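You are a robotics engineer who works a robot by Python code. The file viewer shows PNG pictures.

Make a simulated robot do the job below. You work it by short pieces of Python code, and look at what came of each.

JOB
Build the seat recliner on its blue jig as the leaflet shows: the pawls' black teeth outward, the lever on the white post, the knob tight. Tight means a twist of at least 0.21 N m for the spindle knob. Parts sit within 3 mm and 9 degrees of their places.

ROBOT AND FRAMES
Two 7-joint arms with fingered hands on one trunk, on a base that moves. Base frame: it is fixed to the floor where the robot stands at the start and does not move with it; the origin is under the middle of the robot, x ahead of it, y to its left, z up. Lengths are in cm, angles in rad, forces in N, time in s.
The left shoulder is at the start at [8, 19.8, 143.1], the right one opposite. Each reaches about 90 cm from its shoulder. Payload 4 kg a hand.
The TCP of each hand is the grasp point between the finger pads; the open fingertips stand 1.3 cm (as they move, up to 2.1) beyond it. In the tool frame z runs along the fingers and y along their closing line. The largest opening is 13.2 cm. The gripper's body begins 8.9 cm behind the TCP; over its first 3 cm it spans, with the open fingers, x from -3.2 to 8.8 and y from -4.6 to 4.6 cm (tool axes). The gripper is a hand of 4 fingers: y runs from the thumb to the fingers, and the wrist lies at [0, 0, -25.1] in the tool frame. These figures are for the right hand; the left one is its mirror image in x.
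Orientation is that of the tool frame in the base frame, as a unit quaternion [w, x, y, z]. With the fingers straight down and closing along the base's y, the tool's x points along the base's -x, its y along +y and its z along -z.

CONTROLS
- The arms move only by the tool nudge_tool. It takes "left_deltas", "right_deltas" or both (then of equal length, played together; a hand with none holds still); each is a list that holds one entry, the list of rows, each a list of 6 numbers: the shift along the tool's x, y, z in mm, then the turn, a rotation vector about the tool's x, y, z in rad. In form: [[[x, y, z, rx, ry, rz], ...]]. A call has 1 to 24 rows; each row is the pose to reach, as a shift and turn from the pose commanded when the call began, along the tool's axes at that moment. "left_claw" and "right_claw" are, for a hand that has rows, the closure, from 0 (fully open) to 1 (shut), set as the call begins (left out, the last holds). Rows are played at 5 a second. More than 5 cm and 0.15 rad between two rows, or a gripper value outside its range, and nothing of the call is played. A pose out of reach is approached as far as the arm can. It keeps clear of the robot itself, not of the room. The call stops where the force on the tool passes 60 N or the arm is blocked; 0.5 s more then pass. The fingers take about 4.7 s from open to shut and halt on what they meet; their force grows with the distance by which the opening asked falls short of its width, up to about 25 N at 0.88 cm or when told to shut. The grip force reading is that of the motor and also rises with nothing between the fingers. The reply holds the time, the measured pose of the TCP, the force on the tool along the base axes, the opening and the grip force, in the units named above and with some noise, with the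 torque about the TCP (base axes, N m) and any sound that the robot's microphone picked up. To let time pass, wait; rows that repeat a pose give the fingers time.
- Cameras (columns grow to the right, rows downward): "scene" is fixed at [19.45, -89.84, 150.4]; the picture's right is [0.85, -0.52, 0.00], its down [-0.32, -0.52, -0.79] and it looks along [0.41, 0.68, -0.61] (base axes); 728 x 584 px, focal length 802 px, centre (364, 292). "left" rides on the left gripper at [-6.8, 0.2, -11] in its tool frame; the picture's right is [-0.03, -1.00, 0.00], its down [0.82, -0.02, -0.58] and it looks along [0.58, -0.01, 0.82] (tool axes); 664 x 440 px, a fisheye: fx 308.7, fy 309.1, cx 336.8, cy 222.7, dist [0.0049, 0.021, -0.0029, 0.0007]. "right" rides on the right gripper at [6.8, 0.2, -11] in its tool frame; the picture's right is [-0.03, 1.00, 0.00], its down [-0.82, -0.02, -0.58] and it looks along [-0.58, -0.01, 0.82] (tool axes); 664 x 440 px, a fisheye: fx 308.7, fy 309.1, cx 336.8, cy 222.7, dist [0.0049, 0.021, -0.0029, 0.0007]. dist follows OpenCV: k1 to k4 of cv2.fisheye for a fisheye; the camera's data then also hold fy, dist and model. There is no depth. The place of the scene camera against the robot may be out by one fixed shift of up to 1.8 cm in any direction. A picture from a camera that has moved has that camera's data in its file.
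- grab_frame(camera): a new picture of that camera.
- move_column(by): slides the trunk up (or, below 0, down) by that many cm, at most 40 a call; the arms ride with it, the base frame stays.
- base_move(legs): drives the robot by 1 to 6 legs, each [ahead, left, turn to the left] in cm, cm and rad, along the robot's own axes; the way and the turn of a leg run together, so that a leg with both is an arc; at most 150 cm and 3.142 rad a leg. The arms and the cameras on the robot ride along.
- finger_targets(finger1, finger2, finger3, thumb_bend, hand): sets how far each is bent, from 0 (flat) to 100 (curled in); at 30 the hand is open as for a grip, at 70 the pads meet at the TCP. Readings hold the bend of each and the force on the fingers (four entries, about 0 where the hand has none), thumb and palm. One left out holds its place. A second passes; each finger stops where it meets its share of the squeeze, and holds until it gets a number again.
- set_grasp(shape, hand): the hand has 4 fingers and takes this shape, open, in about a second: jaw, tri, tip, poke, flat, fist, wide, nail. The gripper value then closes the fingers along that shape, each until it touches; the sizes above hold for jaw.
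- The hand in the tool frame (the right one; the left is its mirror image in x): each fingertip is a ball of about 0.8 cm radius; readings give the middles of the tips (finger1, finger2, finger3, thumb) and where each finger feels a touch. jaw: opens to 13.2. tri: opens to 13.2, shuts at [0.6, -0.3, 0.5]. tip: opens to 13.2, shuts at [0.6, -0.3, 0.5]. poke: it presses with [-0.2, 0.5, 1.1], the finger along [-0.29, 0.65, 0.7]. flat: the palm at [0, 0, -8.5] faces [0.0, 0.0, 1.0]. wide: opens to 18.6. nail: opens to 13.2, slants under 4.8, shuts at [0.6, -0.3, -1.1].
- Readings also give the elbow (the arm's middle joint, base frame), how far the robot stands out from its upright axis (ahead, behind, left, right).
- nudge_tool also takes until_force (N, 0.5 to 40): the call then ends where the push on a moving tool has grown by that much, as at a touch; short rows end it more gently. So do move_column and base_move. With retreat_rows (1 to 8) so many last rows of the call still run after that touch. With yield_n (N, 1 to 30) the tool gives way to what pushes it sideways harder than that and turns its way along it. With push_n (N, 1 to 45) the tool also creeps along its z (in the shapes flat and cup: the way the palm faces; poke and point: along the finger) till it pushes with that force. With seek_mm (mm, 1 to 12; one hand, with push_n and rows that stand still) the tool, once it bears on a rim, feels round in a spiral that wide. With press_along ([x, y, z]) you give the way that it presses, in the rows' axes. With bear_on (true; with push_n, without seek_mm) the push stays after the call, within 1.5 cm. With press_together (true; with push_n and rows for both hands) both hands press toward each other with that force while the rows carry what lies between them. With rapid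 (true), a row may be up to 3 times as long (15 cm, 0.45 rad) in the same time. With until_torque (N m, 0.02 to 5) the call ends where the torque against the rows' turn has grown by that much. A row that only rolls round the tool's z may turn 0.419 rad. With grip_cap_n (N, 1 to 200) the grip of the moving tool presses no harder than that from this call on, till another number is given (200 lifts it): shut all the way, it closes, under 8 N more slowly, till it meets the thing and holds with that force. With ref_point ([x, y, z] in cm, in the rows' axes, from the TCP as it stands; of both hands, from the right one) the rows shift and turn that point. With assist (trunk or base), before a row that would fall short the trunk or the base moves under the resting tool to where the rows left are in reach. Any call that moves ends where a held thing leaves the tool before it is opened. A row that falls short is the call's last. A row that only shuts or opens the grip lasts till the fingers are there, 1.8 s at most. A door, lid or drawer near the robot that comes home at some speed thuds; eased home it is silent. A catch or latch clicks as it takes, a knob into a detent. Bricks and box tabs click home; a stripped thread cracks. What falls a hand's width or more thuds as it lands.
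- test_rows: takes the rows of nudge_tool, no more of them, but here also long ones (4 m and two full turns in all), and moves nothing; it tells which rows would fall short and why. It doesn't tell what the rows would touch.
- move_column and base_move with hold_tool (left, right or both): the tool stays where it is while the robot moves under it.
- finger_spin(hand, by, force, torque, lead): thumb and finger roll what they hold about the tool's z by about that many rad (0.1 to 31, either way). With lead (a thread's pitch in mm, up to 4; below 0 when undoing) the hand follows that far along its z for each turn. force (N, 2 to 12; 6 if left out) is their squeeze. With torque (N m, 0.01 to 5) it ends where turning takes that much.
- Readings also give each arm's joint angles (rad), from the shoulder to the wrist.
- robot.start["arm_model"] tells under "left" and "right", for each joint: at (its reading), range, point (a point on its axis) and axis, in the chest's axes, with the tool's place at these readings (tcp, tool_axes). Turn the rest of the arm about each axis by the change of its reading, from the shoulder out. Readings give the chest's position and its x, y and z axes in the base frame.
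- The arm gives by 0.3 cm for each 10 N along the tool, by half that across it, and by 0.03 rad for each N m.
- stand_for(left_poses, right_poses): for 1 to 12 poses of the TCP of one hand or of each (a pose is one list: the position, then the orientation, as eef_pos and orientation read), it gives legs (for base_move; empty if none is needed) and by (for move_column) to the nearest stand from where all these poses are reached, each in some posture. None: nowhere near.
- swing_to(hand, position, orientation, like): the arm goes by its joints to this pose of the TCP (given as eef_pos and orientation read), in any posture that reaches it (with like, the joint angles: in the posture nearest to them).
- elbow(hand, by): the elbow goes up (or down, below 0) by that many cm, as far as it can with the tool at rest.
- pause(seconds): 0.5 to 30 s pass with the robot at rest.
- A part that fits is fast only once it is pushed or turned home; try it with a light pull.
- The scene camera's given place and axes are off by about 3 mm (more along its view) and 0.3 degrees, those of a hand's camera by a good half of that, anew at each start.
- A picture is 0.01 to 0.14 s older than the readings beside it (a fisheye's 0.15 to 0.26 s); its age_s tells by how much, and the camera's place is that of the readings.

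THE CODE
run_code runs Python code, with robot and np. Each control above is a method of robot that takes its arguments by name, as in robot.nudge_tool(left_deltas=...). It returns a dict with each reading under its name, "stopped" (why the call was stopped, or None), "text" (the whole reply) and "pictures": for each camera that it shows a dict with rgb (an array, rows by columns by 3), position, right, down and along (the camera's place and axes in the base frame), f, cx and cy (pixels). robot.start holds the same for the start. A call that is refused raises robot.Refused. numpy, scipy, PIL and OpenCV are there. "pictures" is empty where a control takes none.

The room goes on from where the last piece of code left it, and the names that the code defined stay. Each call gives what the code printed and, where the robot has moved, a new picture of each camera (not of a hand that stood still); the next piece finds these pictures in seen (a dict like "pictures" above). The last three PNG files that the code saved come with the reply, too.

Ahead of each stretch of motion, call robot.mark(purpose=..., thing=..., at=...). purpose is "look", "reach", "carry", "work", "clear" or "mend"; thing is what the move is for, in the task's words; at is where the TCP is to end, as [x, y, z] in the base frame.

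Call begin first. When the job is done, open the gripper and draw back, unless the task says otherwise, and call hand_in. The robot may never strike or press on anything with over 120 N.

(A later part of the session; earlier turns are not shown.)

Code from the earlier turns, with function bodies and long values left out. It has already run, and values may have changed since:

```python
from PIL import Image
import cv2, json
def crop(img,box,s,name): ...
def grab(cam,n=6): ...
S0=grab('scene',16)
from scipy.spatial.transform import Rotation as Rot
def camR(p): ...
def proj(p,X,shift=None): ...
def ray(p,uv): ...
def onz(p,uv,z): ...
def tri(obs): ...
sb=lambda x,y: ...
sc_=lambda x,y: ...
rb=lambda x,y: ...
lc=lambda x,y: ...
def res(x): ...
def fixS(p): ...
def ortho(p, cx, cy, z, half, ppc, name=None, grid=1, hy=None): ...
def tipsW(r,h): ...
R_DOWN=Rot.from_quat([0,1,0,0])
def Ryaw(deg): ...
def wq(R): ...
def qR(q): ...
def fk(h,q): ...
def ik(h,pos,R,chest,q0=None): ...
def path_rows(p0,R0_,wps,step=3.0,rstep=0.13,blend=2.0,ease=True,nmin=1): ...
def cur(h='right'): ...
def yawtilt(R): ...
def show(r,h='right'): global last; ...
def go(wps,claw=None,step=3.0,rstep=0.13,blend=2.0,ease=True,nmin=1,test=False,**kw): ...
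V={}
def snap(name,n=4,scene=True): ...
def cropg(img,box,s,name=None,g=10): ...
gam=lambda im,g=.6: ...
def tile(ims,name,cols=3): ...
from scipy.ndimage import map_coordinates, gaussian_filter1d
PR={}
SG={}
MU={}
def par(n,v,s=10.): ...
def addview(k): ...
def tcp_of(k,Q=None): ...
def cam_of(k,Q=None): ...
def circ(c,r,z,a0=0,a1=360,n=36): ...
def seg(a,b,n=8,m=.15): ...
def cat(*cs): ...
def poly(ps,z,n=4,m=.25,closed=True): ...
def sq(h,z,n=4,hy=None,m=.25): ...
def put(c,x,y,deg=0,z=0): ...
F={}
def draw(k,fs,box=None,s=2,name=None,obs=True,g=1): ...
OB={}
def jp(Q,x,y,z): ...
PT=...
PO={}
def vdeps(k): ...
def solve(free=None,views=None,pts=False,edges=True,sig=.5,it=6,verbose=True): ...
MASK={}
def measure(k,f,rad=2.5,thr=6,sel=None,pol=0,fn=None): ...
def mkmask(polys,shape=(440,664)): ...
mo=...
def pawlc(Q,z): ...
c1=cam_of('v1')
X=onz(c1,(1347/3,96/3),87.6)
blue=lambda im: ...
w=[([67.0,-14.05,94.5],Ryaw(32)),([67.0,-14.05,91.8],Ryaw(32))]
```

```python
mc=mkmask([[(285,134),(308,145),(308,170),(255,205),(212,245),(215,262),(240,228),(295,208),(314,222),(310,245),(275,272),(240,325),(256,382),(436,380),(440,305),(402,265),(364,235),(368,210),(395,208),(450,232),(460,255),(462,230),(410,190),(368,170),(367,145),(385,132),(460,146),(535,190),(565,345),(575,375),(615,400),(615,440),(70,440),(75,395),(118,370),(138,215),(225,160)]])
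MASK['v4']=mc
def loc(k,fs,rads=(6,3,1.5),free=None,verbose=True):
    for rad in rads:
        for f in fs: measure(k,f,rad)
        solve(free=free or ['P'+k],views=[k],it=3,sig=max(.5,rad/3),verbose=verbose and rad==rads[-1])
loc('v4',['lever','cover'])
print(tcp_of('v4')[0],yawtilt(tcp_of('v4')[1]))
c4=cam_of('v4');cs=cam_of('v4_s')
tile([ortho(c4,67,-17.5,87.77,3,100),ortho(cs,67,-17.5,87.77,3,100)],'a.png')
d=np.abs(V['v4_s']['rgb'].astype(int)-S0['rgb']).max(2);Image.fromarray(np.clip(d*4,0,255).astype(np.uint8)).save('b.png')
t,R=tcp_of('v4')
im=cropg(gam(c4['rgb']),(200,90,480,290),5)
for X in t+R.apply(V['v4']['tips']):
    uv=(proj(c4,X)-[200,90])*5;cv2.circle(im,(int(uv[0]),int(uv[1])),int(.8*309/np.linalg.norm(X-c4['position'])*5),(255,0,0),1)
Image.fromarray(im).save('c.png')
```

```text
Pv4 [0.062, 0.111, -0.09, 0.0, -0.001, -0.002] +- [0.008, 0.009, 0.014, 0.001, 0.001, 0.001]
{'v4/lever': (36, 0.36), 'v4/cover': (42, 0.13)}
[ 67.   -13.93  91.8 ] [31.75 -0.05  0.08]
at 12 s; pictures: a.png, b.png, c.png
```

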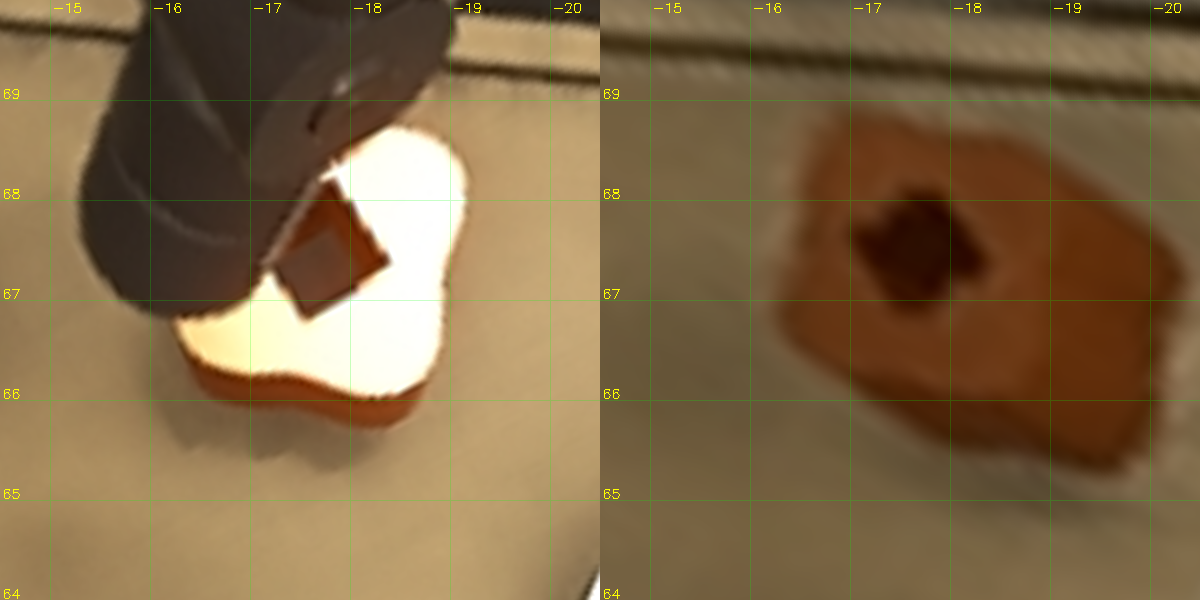

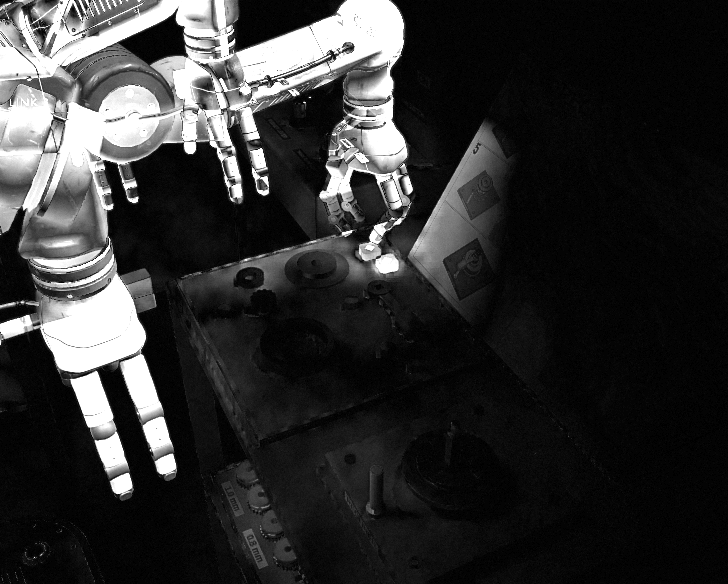

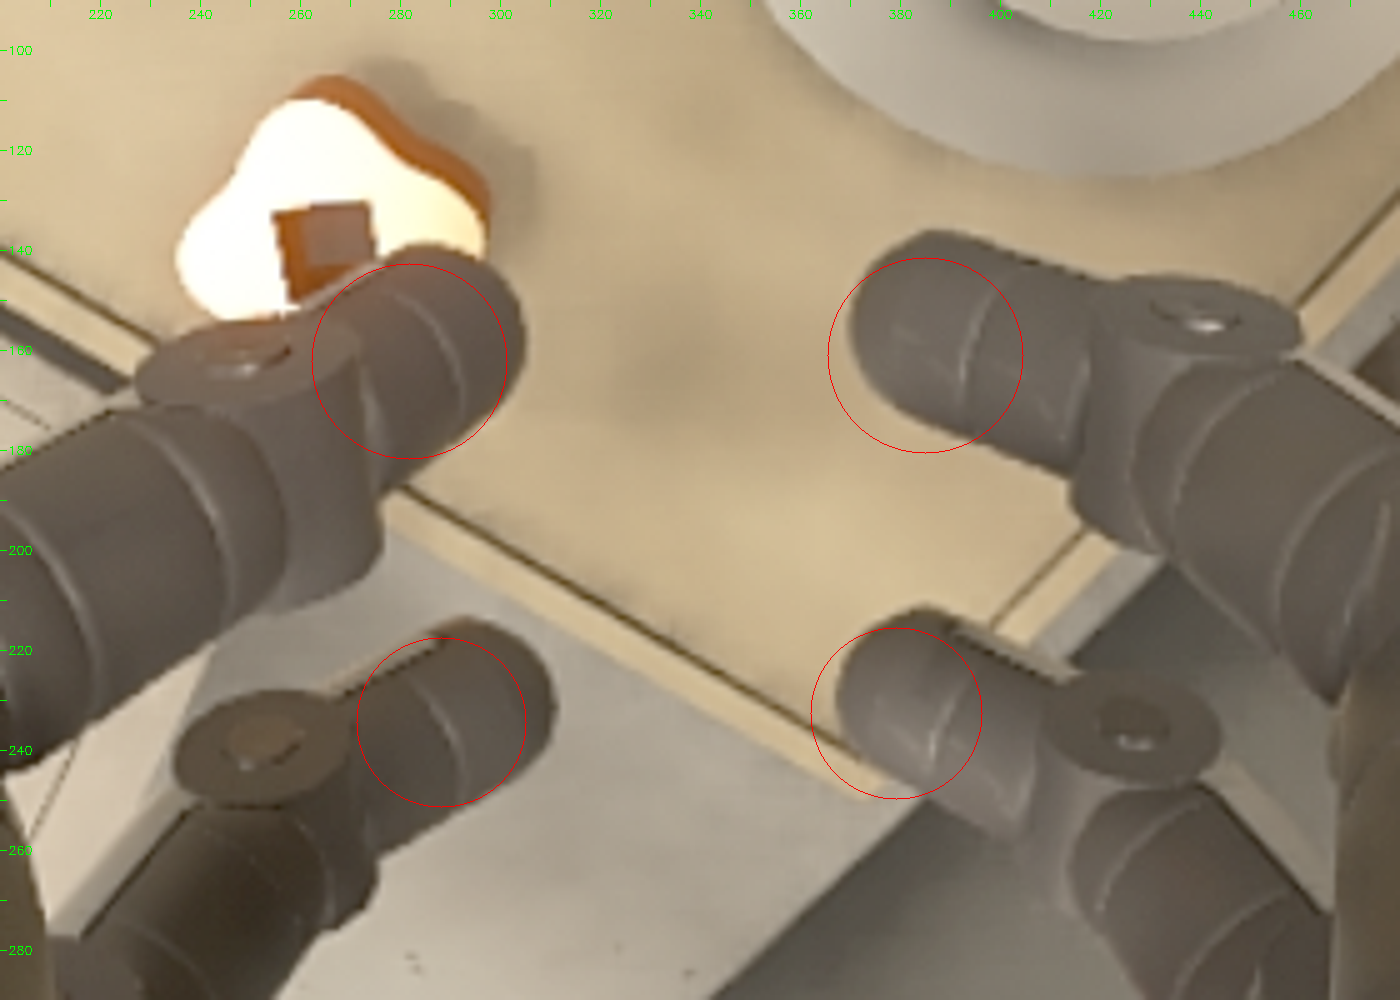

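```python
MU['he'][1]=-.21;SG['he'][1]=.05
par('cam2',[67.5,-17.67,35]);F['cam2']=(['cam2','cam'],lambda Q:put(sq(*Q['cam'][3:5]),*Q['cam2']))
m=MASK.pop('v4')
for rad in(2,1.2):
    measure('v4','cam2',rad,sel=lambda X,uv,i:uv[1]<141 or (uv[0]<259 and uv[1]<148));measure('v4_s','cam2',rad);solve(pts=True,it=3,verbose=False)
MASK['v4']=m
for n in('he','cam2','cam','jig','ring','pw'): print(n,np.round(PR[n],3).tolist())
print(tcp_of('v4')[0])
c1,c4,cs=cam_of('v1'),cam_of('v4'),cam_of('s0')
L=[tri([(c1,(285.5,231)),(c4,(95.5,110)),(cs,(460,301))]),tri([(c1,(337.5,247)),(c4,(141,180)),(cs,(443,262))]),tri([(c1,(307,294.5)),(c4,(47,237)),(cs,(477,238))]),tri([(c1,(255,274.5)),(cs,(496,279))]),tri([(c1,(391,220)),(cs,(408,258))])]
for l in L: print(l)
A=np.array([l[0] for l in L]);co=np.linalg.lstsq(np.c_[np.ones(5),A[:,1]+20,A[:,2]-86],A[:,0],rcond=None)[0];print('leaflet x =',co)
t,R=tcp_of('v4')
for uv,x in[((249,161),2.7),((440,153),2.7),((252,239),-.9),((426,235),-.9),((506,197),2.7),((531,200),2.7),((461,156),2.7)]:
    o=R.inv().apply(c4['position']-t);d=R.inv().apply(ray(c4,uv));print(uv,o+d*(x-o[0])/d[0])
cropg(gam(V['v4_s']['rgb']),(310,150,440,280),8,'a.png')
```

```text
he [-0.112, -0.2, 0.017, -0.003, 0.0, -0.003]
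cam2 [67.565, -17.896, 35.731]
cam [67.108, -14.251, 32.312, 0.518, 87.815]
jig [52.924, -51.642, -5.193]
ring [49.482, -26.682, 4.31, 88.414]
pw [0.834, 0.45, 0.38, 0.724, 0.42, 87.818]
[ 66.91 -14.03  91.83]
(array([ 71.16, -29.22,  86.89]), [array([ 2. , -1.2]), array([-4.3,  1.3]), array([-0. ,  0.9])])
(array([ 72.52, -23.5 ,  89.06]), [array([-0.6, -0.5]), array([0.3, 1.2]), array([-0.1, -0.1])])
(array([ 74.97, -26.89,  93.79]), [array([ 1.2, -0.1]), array([-2. , -0.3]), array([0.2, 0.5])])
(array([ 73.33, -32.85,  91.91]), [array([-0. ,  0.2]), array([-0.1,  0.2])])
(array([ 71.65, -16.93,  86.06]), [array([-0.1, -0.2]), array([ 0.1, -0.1])])
leaflet x = [71.34  0.08  0.52]
(249, 161) [ 2.7  -2.95 -1.45]
(440, 153) [ 2.7   3.67 -1.04]
(252, 239) [-0.9  -3.55 -1.11]
(426, 235) [-0.9   3.62 -1.08]
(506, 197) [ 2.7   4.78 -4.08]
(531, 200) [ 2.7   5.58 -4.24]
(461, 156) [ 2.7   4.4  -1.26]
at 12 s; pictures: a.png
```

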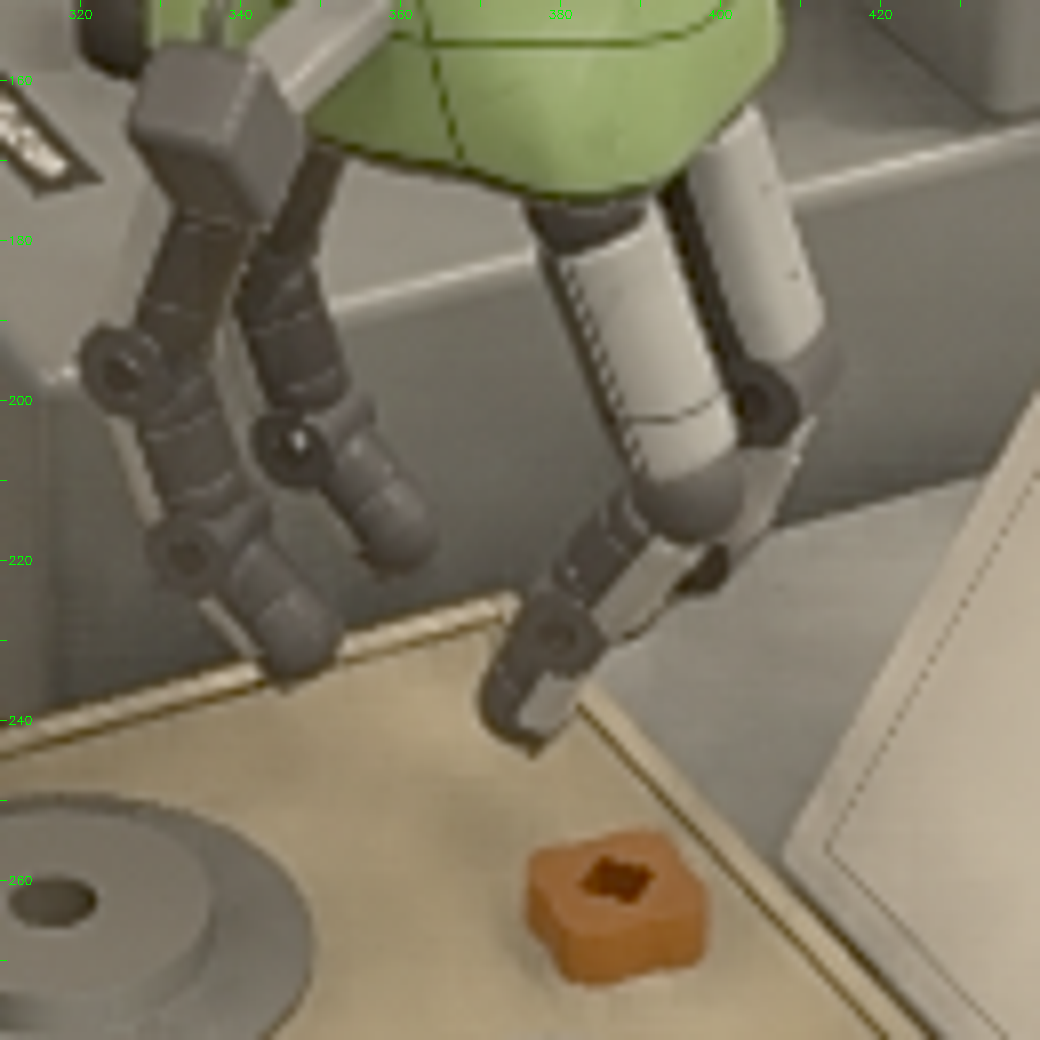

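```python
EST=list(tcp_of('v4'))
def go(wps,claw=None,step=3.0,rstep=0.13,blend=2.0,ease=True,nmin=1,test=False,creep=None,hold=0,**kw):
    global EST
    p,R=EST;rows=path_rows(p,R,wps,step,rstep,blend,ease,nmin) if wps else []
    if creep:
        base=np.array(rows[-1] if rows else np.zeros(6));n=int(round(abs(creep[0])/creep[1]))
        for i in range(1,n+1):
            rows.append([float(v) for v in base+np.r_[R.inv().apply([0,0,-creep[0]*10*i/n]),0,0,0]])
    rows+=[list(rows[-1]) if rows else [0.]*6]*hold
    if test: print(len(rows),robot.test_rows(right_deltas=[rows])['text']);return
    if claw is not None: kw['right_claw']=float(claw)
    r=robot.nudge_tool(right_deltas=[rows],**kw);show(r)
    e=np.array(rows[-1]);EST=[p+R.apply(e[:3]/10),R*Rot.from_rotvec(e[3:])]
    pm,Rm=cur();print(' rows',len(rows),'aim',EST[0],'meas-aim',pm-EST[0])
    if r['stopped'] or 'push_n' in kw or 'yield_n' in kw or np.linalg.norm(pm-EST[0])>.4: EST=[pm,Rm]
    return r
cl=lambda w:1-w/13.2
c=PR['cam2'];tg=np.array([c[0]-.08,c[1]])
robot.mark(purpose='reach',thing='cam',at=[tg[0],tg[1],88.1])
r=go([([*tg,90.6],Ryaw(c[2])),([*tg,88.5],Ryaw(c[2]))],claw=cl(2.15),step=.5,blend=1.0,creep=(.6,.1),until_force=2)
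p=snap('v5');addview('v5');MASK['v5']=mc
loc('v5',['lever','cover','cam2']);print(tcp_of('v5')[0],yawtilt(tcp_of('v5')[1]))
cropg(gam(V['v5_s']['rgb']),(330,200,450,300),8,'a.png');draw('v5',['cam2','lever','cover'],(200,90,480,290),4,'b.png',g=.7)
```

```text
stopped: stopped in row 16 (right hand): the force on the tool changed by as much as was asked; the commanded pose now lies on the row's line, as far along as the tool got | t 15.3
 pos [67.66, -17.98, 88.66] ypr [35.75  0.11  0.04] F [-0.8, 1.0, 0.6] M [0.0, 0.0, 0.03]
 w 2.14 gf 0.1 bend [63.0, 63.0, 64.0, 63.0] ff [0.1, 0.1, 0.7, 0.0, 0.0, 0.0] 
 tips [[1.8, 1.9, 0.46], [-1.77, 1.92, 0.52], [-1.73, -1.82, 0.44], [1.83, -1.9, 0.51]] 
 q [-0.03, 0.836, 0.218, 0.504, 2.532, 1.894, 0.372] elbow [37.01, -18.93, 117.9] chest [0.37, 0.06, 134.16]
  > right_touch: [-, -, [-2.12, -1.7, 1.37], -]
  > right joints allow a turn about the tool's z of: [2.618, -3.491]
  > stopped in row 16 (right hand): the force on the tool changed by as much as was asked; the commanded pose now lies on the row's line, as far along as the tool got
 rows 20 aim [ 67.48 -17.9   87.9 ] meas-aim [ 0.18 -0.08  0.76]
Pv5 [-0.03, 0.043, -0.11, -0.001, -0.001, -0.001] +- [0.004, 0.005, 0.012, 0.001, 0.001, 0.001]
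{'v5/lever': (36, 0.4), 'v5/cover': (44, 0.15), 'v5/cam2': (16, 0.21)}
[ 67.6  -17.95  88.58] [35.6   0.13 -0.1 ]
at 15 s; pictures: scene, right, a.png, b.png
```

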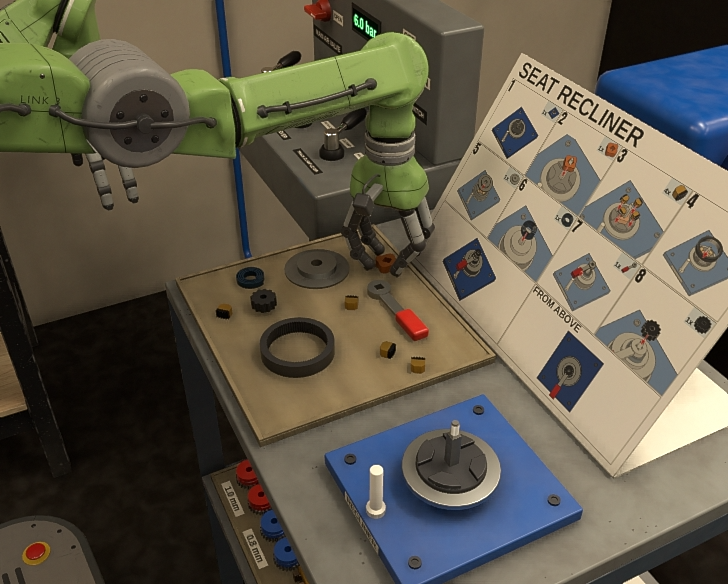

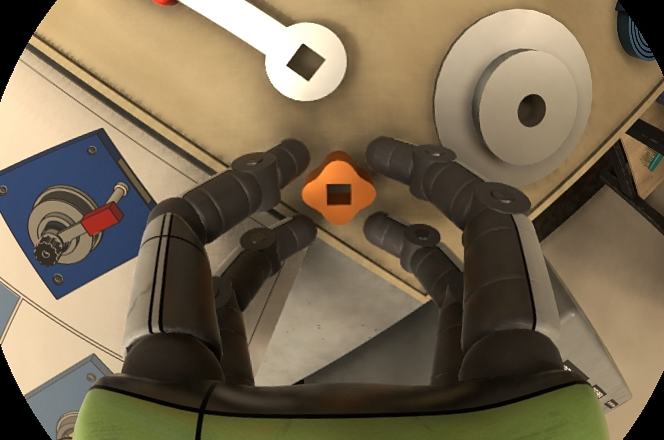

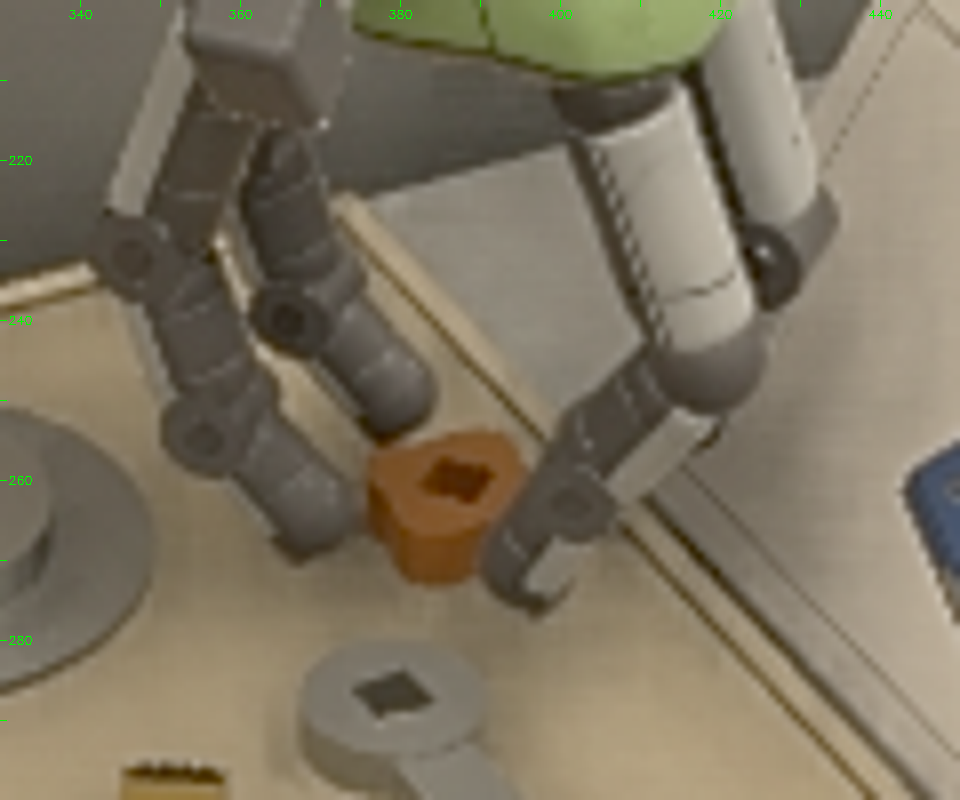

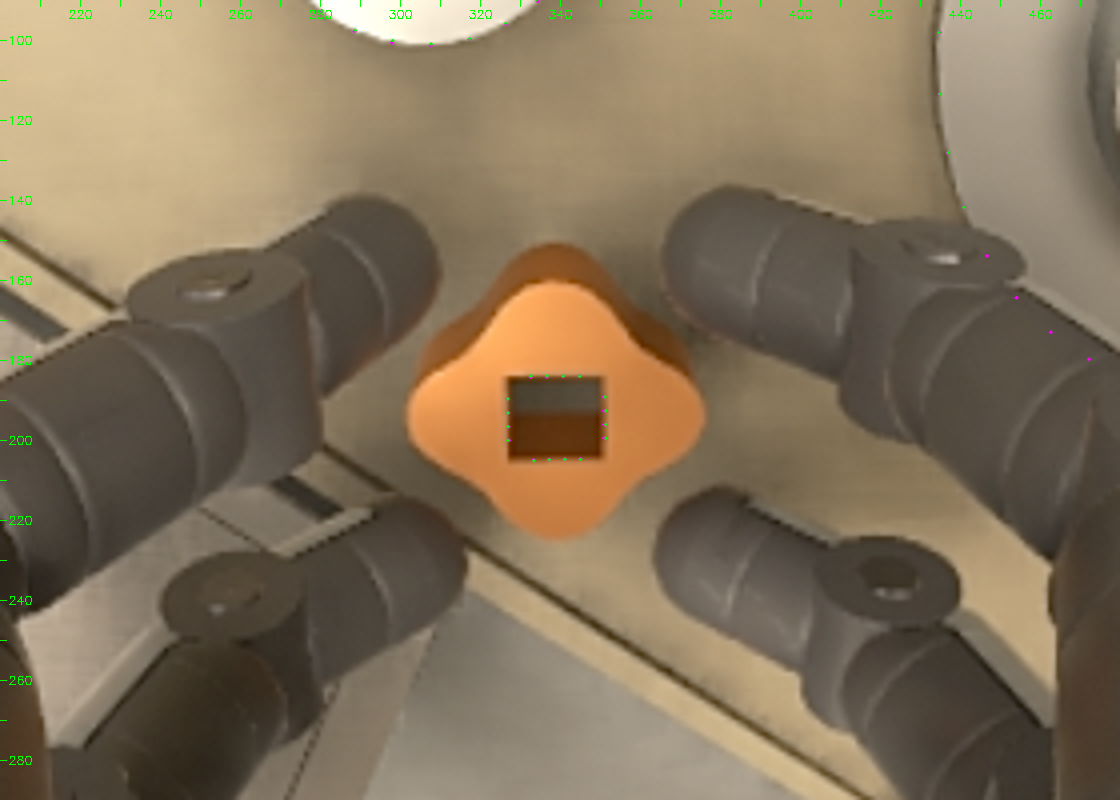

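```python
solve(pts=True,it=3,verbose=False)
c5,cs=cam_of('v5'),cam_of('v5_s');t,R=tcp_of('v5');print(t,PR['he'],PR['cam'],PR['cam2'])
for a,b in[((385,155.5),(368.5,263.7)),((380,228.7),(379,248.5))]:
    X,e=tri([(c5,a),(cs,b)]);print(X,e,R.inv().apply(X-t))
im=cropg(gam(cs['rgb']),(330,200,450,300),8)
for X in t+R.apply(V['v5']['tips']):
    uv=(proj(cs,X)-[330,200])*8;cv2.circle(im,(int(uv[0]),int(uv[1])),int(.8*802/np.linalg.norm(X-cs['position'])*8),(255,0,0),1)
Image.fromarray(im).save('a.png')
# cam height from the near lobe
a=onz(c5,(338.7,160),PR['cam'][4]);print('lobe',a,np.linalg.norm(a[:2]-PR['cam2'][:2]))
for z in(86.5,86.6,86.7,86.8): print(z,onz(c5,(338.7,150.7),z))
tile([ortho(cam_of(k),70.3,y,87,1.6,130,grid=.5) for k,y in(('v5',-14.5),('v4',-15.3),('v3',-15),('v1',-15),('s0',-15))],'b.png')
```

```text
[ 67.61 -17.98  88.6 ] [-0.14 -0.19  0.02 -0.   -0.   -0.  ] [ 67.13 -14.26  32.28   0.52  87.85] [ 67.59 -17.89  35.5 ]
[ 64.96 -17.46  87.98] [array([-0.1, -0.3]), array([0., 0.])] [1.85 1.96 0.63]
[ 67.83 -15.48  88.2 ] [array([-0.4, -0.2]), array([-0.1, -0. ])] [-1.64  1.9   0.4 ]
lobe [ 66.25 -18.84  87.85] 1.6400676144932842
86.5 [ 66.35 -18.76  86.5 ]
86.6 [ 66.32 -18.78  86.6 ]
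86.7 [ 66.28 -18.8   86.7 ]
86.8 [ 66.25 -18.83  86.8 ]
at 15 s; pictures: a.png, b.png
```

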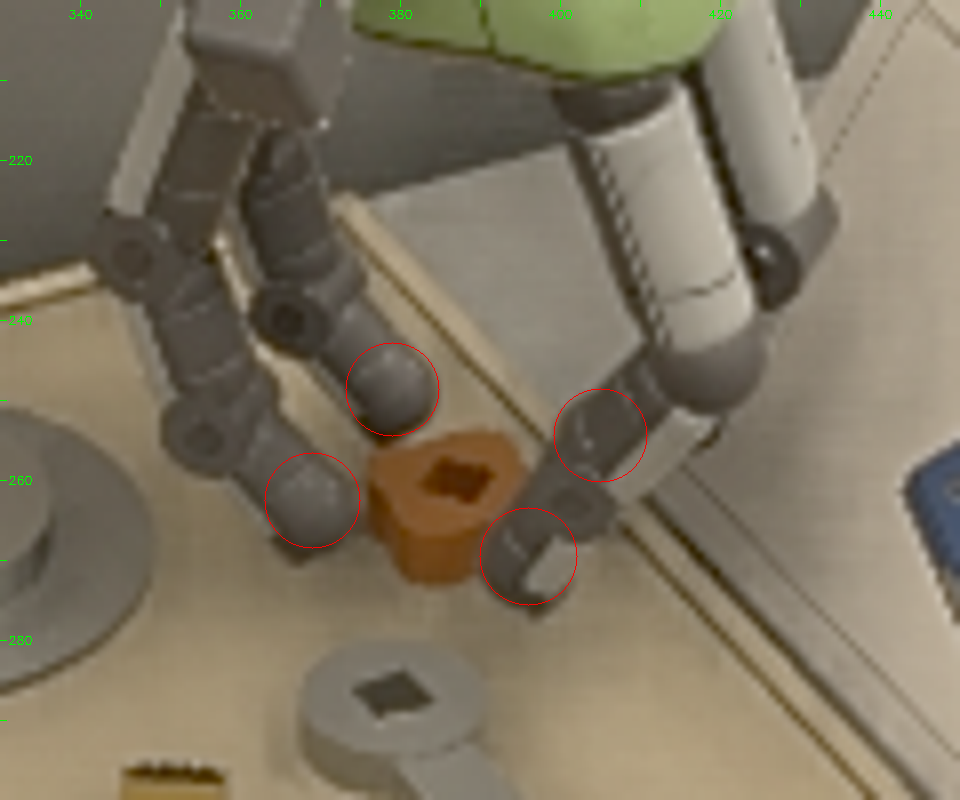

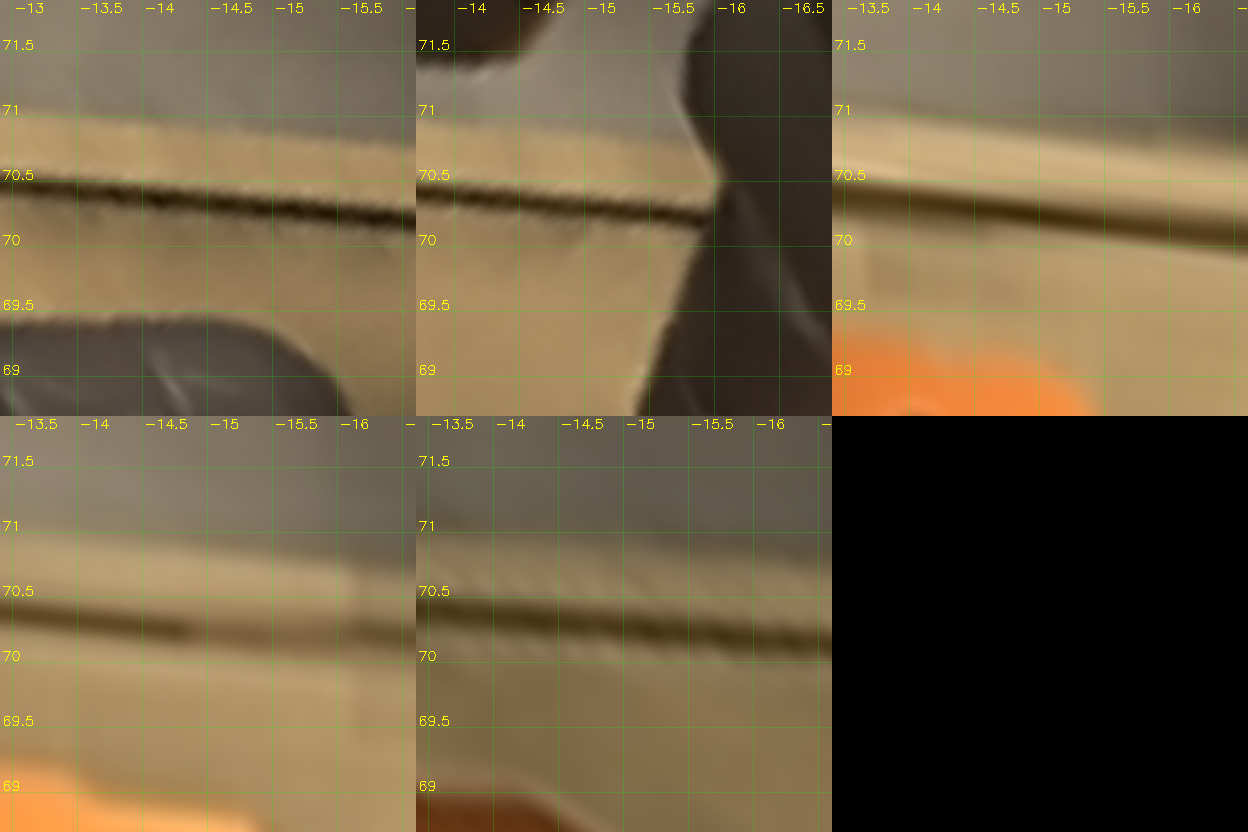

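```python
EST=list(tcp_of('v5'))
c=PR['cam2']
robot.mark(purpose='reach',thing='cam',at=[67.4,-17.86,88.3])
r=go([([67.42,-17.88,88.6],Ryaw(c[2]))],claw=cl(1.25),step=.1,ease=False,nmin=3,creep=(.6,.075),until_force=3)
p=snap('v6');addview('v6');MASK['v6']=mc
loc('v6',['lever','cover']);print(tcp_of('v6')[0],yawtilt(tcp_of('v6')[1]))
cropg(gam(V['v6_s']['rgb']),(330,200,450,300),8,'a.png');draw('v6',['cam2','lever','cover'],(200,90,480,290),4,'b.png',g=.7)
```

```text
stopped: stopped in row 11 (right hand): the force on the tool changed by as much as was asked; the commanded pose now lies on the row's line, as far along as the tool got | t 17.9
 pos [67.38, -17.87, 88.26] ypr [35.75  0.25 -0.04] F [-1.8, -0.1, 1.0] M [0.03, -0.04, -0.01]
 w 1.23 gf 0.3 bend [67.0, 68.0, 68.0, 66.0] ff [0.1, 0.6, 1.1, 0.0, 0.3, 0.0] 
 tips [[1.8, 1.26, 0.48], [-1.87, 1.13, 0.54], [-1.83, -1.16, 0.42], [1.74, -1.22, 0.46]] 
 q [-0.031, 0.827, 0.22, 0.51, 2.534, 1.892, 0.374] elbow [36.84, -19.13, 117.45] chest [0.33, 0.06, 134.16]
  > right_touch: [-, [-2.01, 1.16, 1.36], [-2.4, -1.46, 0.98], -]
  > right joints allow a turn about the tool's z of: [2.618, -3.491]
  > stopped in row 11 (right hand): the force on the tool changed by as much as was asked; the commanded pose now lies on the row's line, as far along as the tool got
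 rows 11 aim [ 67.42 -17.88  88.  ] meas-aim [-0.04  0.01  0.26]
Pv6 [-0.075, -0.007, -0.018, -0.0, -0.0, -0.001] +- [0.004, 0.006, 0.013, 0.001, 0.001, 0.001]
{'v6/lever': (36, 0.2), 'v6/cover': (40, 0.1)}
[ 67.37 -17.87  88.24] [35.66  0.21 -0.05]
at 18 s; pictures: scene, right, a.png, b.png
```

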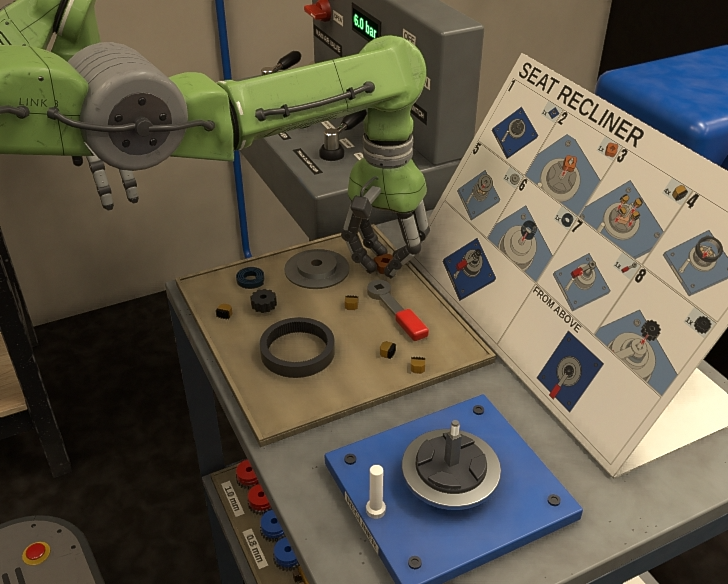

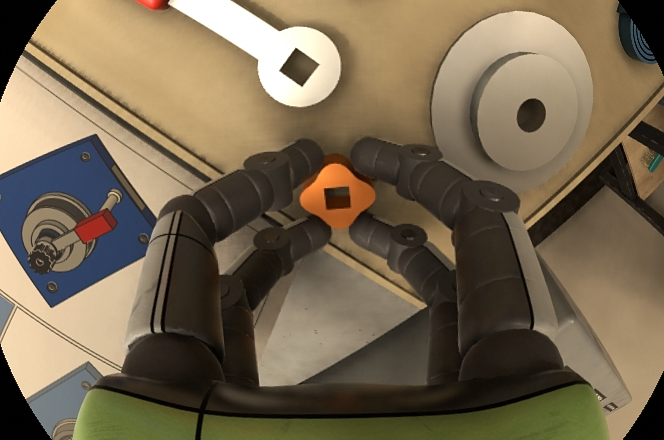

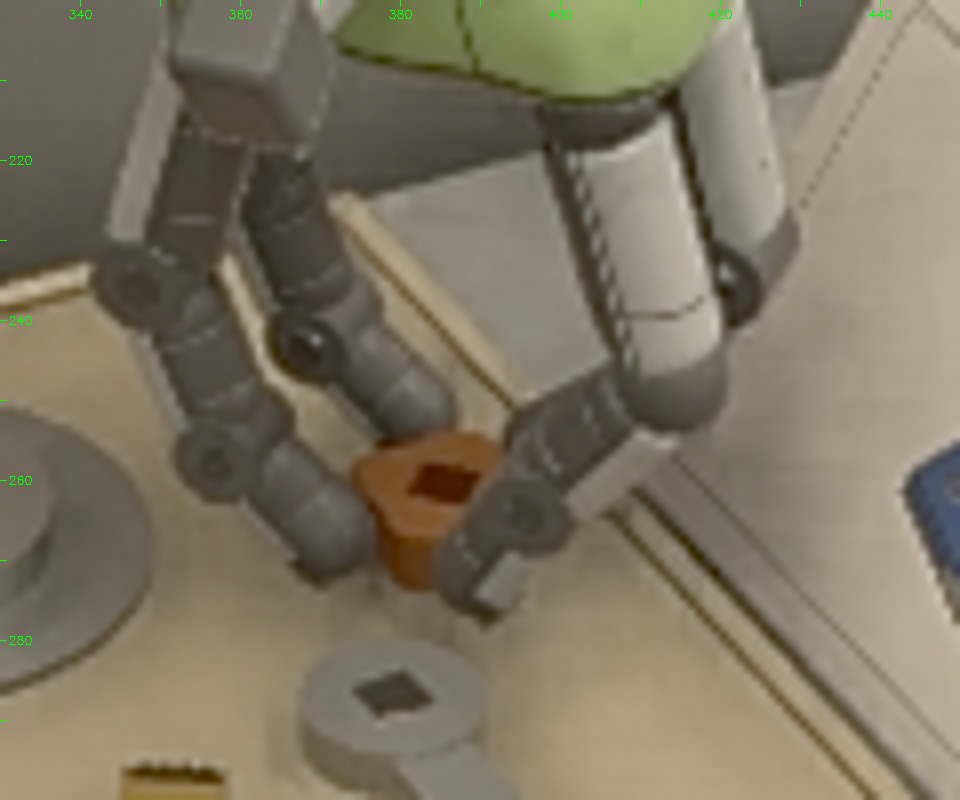

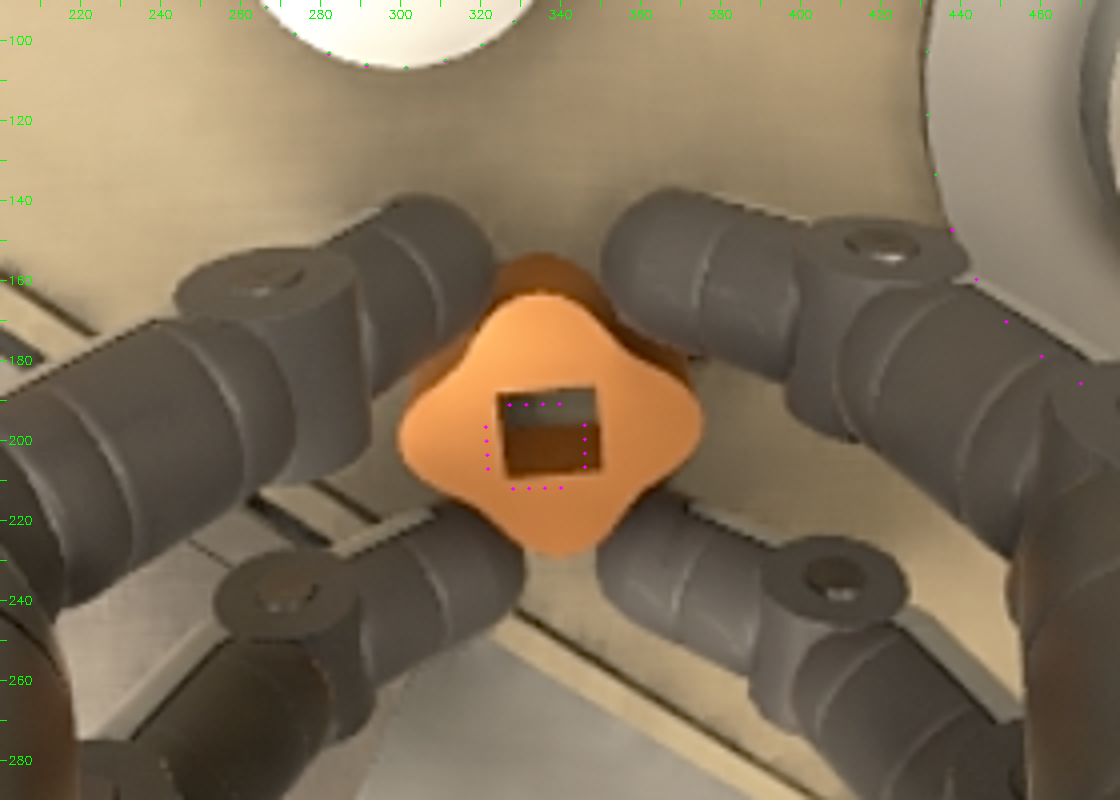

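```python
EST=list(tcp_of('v6'))
r=go([],claw=1,hold=3,grip_cap_n=8)
p=snap('v7');addview('v7');MASK['v7']=mc
robot.mark(purpose='carry',thing='cam',at=[66.8,-18.2,90.8])
R=EST[1]
r=go([([67.2,-17.87,89.3],R),([66.8,-18.2,90.8],R)],step=.8,blend=.5)
p=snap('v8');addview('v8');MASK['v8']=mc
tile([cropg(gam(V[k]['rgb'],.7),(260,120,420,270),4) for k in('v7','v8')],'b.png')
```

```text
stopped: None | t 18.9
 pos [67.49, -17.87, 88.36] ypr [35.75  0.25 -0.04] F [0.4, 0.7, 0.7] M [-0.02, 0.01, 0.04]
 w 0.79 gf 5.8 bend [70.0, 70.0, 70.0, 67.0] ff [3.3, 2.5, 2.6, 0.0, 3.4, 0.1] 
 tips [[1.76, 0.95, 0.44], [-1.77, 0.77, 0.36], [-1.82, -0.82, 0.4], [1.96, -0.97, 0.4]] 
 q [-0.033, 0.834, 0.213, 0.506, 2.536, 1.885, 0.379] elbow [36.74, -18.78, 117.68] chest [0.36, 0.05, 134.16]
  > left_mean force: [-0.02, 0.2, 0.26]
  > right_mean force: [-0.08, -0.31, 1.4]
  > right_touch: [[1.42, 0.52, 0.51], [-1.45, 0.42, 0.4], [-1.31, -0.4, 0.41], [1.41, -0.69, 0.65]]
  > right joints allow a turn about the tool's z of: [2.618, -3.491]
 rows 3 aim [ 67.37 -17.87  88.24] meas-aim [0.12 0.   0.12]
stopped: None | t 20.5
 pos [66.67, -18.33, 90.87] ypr [35.64  0.14 -0.07] F [0.4, 0.2, -0.1] M [0.01, 0.0, 0.0]
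 w 0.79 gf 5.4 bend [70.0, 70.0, 70.0, 67.0] ff [3.2, 2.7, 2.8, 0.0, 2.9, 0.0] 
 tips [[1.76, 0.95, 0.44], [-1.77, 0.77, 0.36], [-1.82, -0.82, 0.4], [1.96, -0.97, 0.4]] 
 q [-0.026, 0.726, 0.361, 0.574, 2.457, 2.039, 0.291] elbow [35.77, -19.06, 117.14] chest [0.39, 0.05, 134.16]
  > right_touch: [[1.4, 0.42, 0.32], [-1.33, 0.42, 0.34], [-1.37, -0.4, 0.39], [1.43, -0.59, 0.43]]
  > right joints allow a turn about the tool's z of: [2.618, -3.316]
 rows 6 aim [ 66.8 -18.2  90.8] meas-aim [-0.13 -0.13  0.07]
at 20 s; pictures: scene, right, b.png
```

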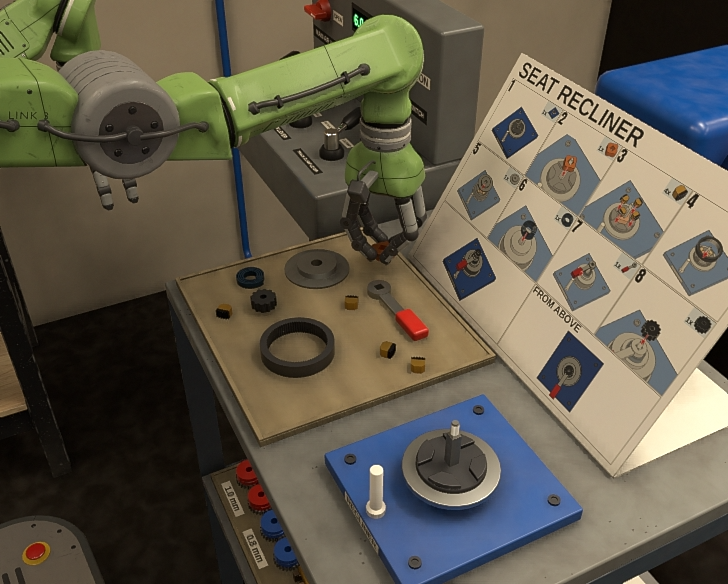

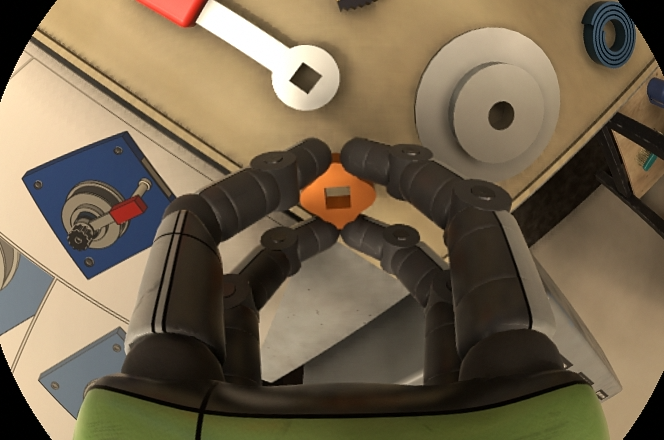

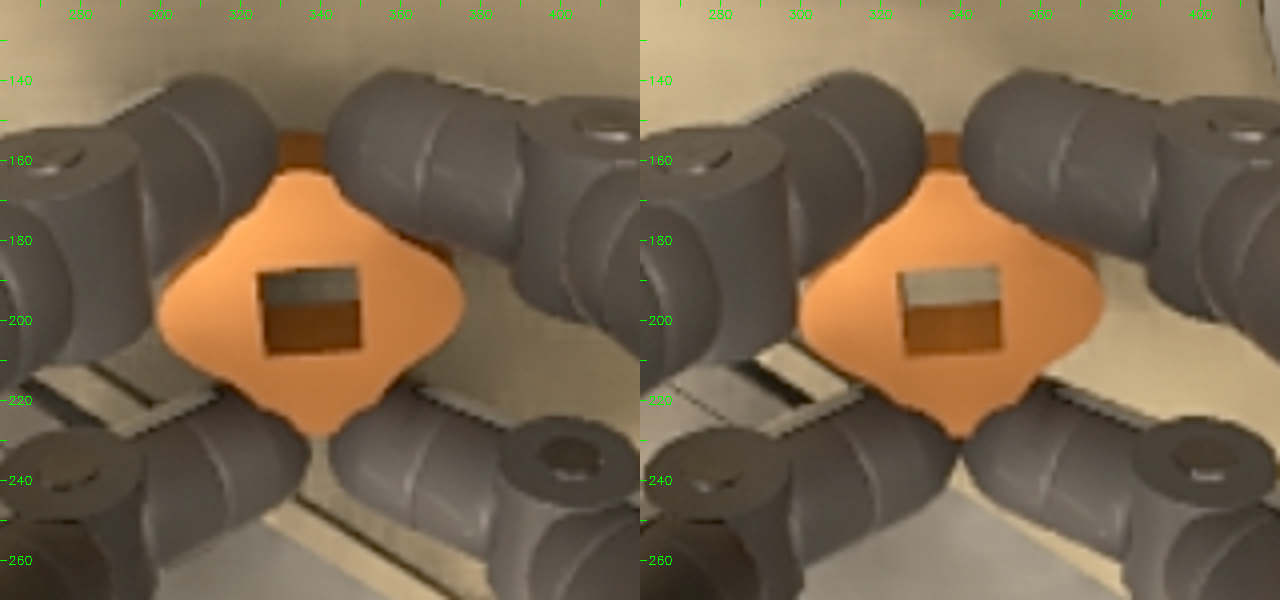

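```python
for k in('v7','v8'): loc(k,['lever','cover'],verbose=False);print(k,tcp_of(k)[0])
def held(name,k,init,shape,deps,sg=(1,1,.05,20,1,1)):
    # pose in the upright hand frame: x ahead, y left, z up, yaw, pitch, roll (deg)
    par(name,init,list(sg))
    def f(Q):
        t,R=tcp_of(k,Q);U=R*R_DOWN.inv();h=Q[name];M=U*Rot.from_euler('ZYX',h[3:6],degrees=True);X,T=shape(Q)
        return t+U.apply(h[:3])+M.apply(X),M.apply(T)
    F[name]=([name,'P'+k]+deps,f)
def fitheld(name,k,rads=(4,2,1.2),scene=False,**kw):
    m=MASK.pop(k,None)
    for rad in rads:
        measure(k,name,rad,**kw)
        if scene and rad<=2: measure(k+'_s',name,rad)
        solve(free=[name],views=[k,k+'_s'],it=3,sig=max(.5,rad/3),verbose=False)
    if m is not None: MASK[k]=m
    print(name,np.round(PR[name],3).tolist())
camshape=lambda Q:sq(Q['cam'][3],0,8,m=.12)
for k in('v7','v8'):
    held('h'+k,k,[0,0,PR['cam'][4]-tcp_of('v7')[0][2],4,0,0],camshape,['cam'],sg=(1,1,.05,20,.3,.3));fitheld('h'+k,k)
EST=list(tcp_of('v8'))
yw=PR['jig'][2]-PR['hv8'][3]
robot.mark(purpose='carry',thing='cam',at=[52.95,-51.65,98])
w=[([63.5,-25,98],None),([55.5,-46.5,99],Ryaw(yw))]
r=go(w,step=2.6,blend=5)
p=snap('v9');addview('v9')
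```

```text
v7 [ 67.48 -17.85  88.2 ]
v8 [ 66.71 -18.31  90.76]
hv7 [-0.059, 0.015, -0.312, 2.68, -0.044, -0.001]
hv8 [-0.063, 0.021, -0.301, 2.425, -0.085, 0.001]
stopped: None | t 24.3
 pos [55.47, -46.3, 98.7] ypr [-7.11  0.37  0.44] F [1.0, -0.3, 0.0] M [0.0, 0.01, 0.01]
 w 0.82 gf 5.8 bend [70.0, 70.0, 71.0, 67.0] ff [3.5, 2.9, 3.2, 0.0, 3.2, 0.0] 
 tips [[1.8, 0.83, 0.37], [-1.77, 0.77, 0.36], [-1.76, -0.8, 0.37], [1.96, -0.97, 0.4]] 
 q [0.513, 0.461, 0.757, 0.703, 2.162, 2.501, 0.201] elbow [29.15, -31.91, 116.63] chest [0.35, -0.06, 134.27]
  > right_touch: [[1.43, 0.44, 0.39], [-1.42, 0.35, 0.41], [-1.42, -0.44, 0.27], [1.33, -0.62, 0.4]]
  > right joints allow a turn about the tool's z of: [2.967, -3.491]
 rows 15 aim [ 55.5 -46.5  99. ] meas-aim [-0.03  0.2  -0.3 ]
at 24 s; pictures: scene, right
```

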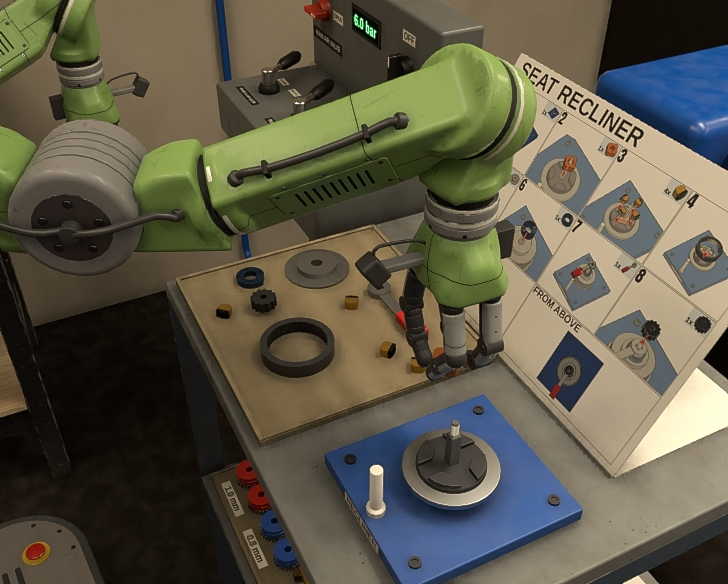

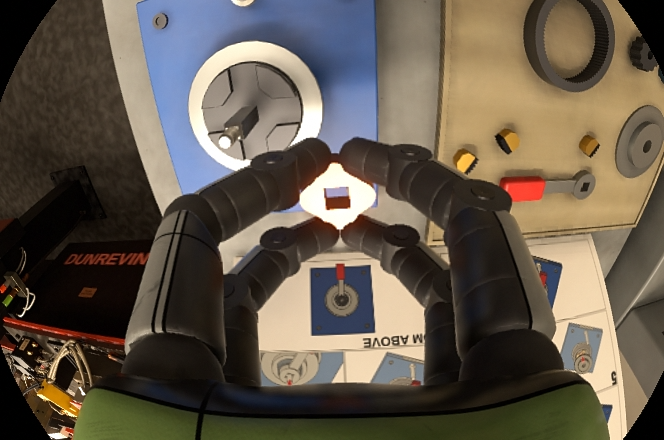

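```python
mh=mkmask([[(300,134),(380,134),(435,146),(505,185),(535,190),(565,345),(575,375),(615,400),(615,440),(70,440),(75,395),(118,370),(138,215),(225,160)]])
MASK['v9']=mh
loc('v9',['plate','flange','ring','lever','cover','sptop'],rads=(4,2,1.2))
solve(pts=True,it=3,verbose=False)
for n in('he','scene','jig','plate','flange','post','sptop','pw'): print(n,np.round(PR[n],3).tolist())
print(tcp_of('v9')[0],PR['Pv9'])
def orthoJ(k,z,half,ppc,cx=0,cy=0,g=.6,grid=1,fr=None):
    p=cam_of(k);fr=PR['jig'] if fr is None else fr;M=Rot.from_euler('z',-fr[2],degrees=True);q=dict(p)
    q['position']=M.apply(p['position']-[fr[0],fr[1],0]);q['right'],q['down'],q['along']=M.apply(camR(p));q['rgb']=gam(p['rgb'],g)
    return ortho(q,cx,cy,z,half,ppc,grid=grid)
tile([orthoJ(k,90.7,4,100) for k in('v9','s0')],'a.png')
tile([orthoJ(k,z,1.6,130,grid=.5) for z in(94.1,90.35) for k in('v9','s0','v1')],'b.png')
cropg(V['v9']['rgb'],(180,30,400,250),5,'c.png')
```

```text
Pv9 [0.018, -0.192, -0.043, -0.002, -0.0, -0.0] +- [0.01, 0.011, 0.012, 0.001, 0.001, 0.0]
{'v9/plate': (16, 0.37), 'v9/flange': (34, 0.35), 'v9/ring': (30, 0.18), 'v9/lever': (35, 0.12), 'v9/cover': (45, 0.15), 'v9/sptop': (10, 0.7)}
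he [-0.192, -0.153, 0.145, -0.003, -0.0, -0.003]
scene [0.327, -0.149, -0.92, -0.004, 0.005, -0.002]
jig [53.014, -51.516, -5.179]
plate [9.423, 8.452, 87.508]
flange [4.663, 89.701]
post [-7.996, 0.591, 93.37]
sptop [0.363, 95.542]
pw [0.832, 0.45, 0.38, 0.721, 0.42, 87.792]
[ 55.5  -46.35  98.75] [ 0.03 -0.12 -0.02 -0.   -0.   -0.  ]
at 24 s; pictures: a.png, b.png, c.png
```

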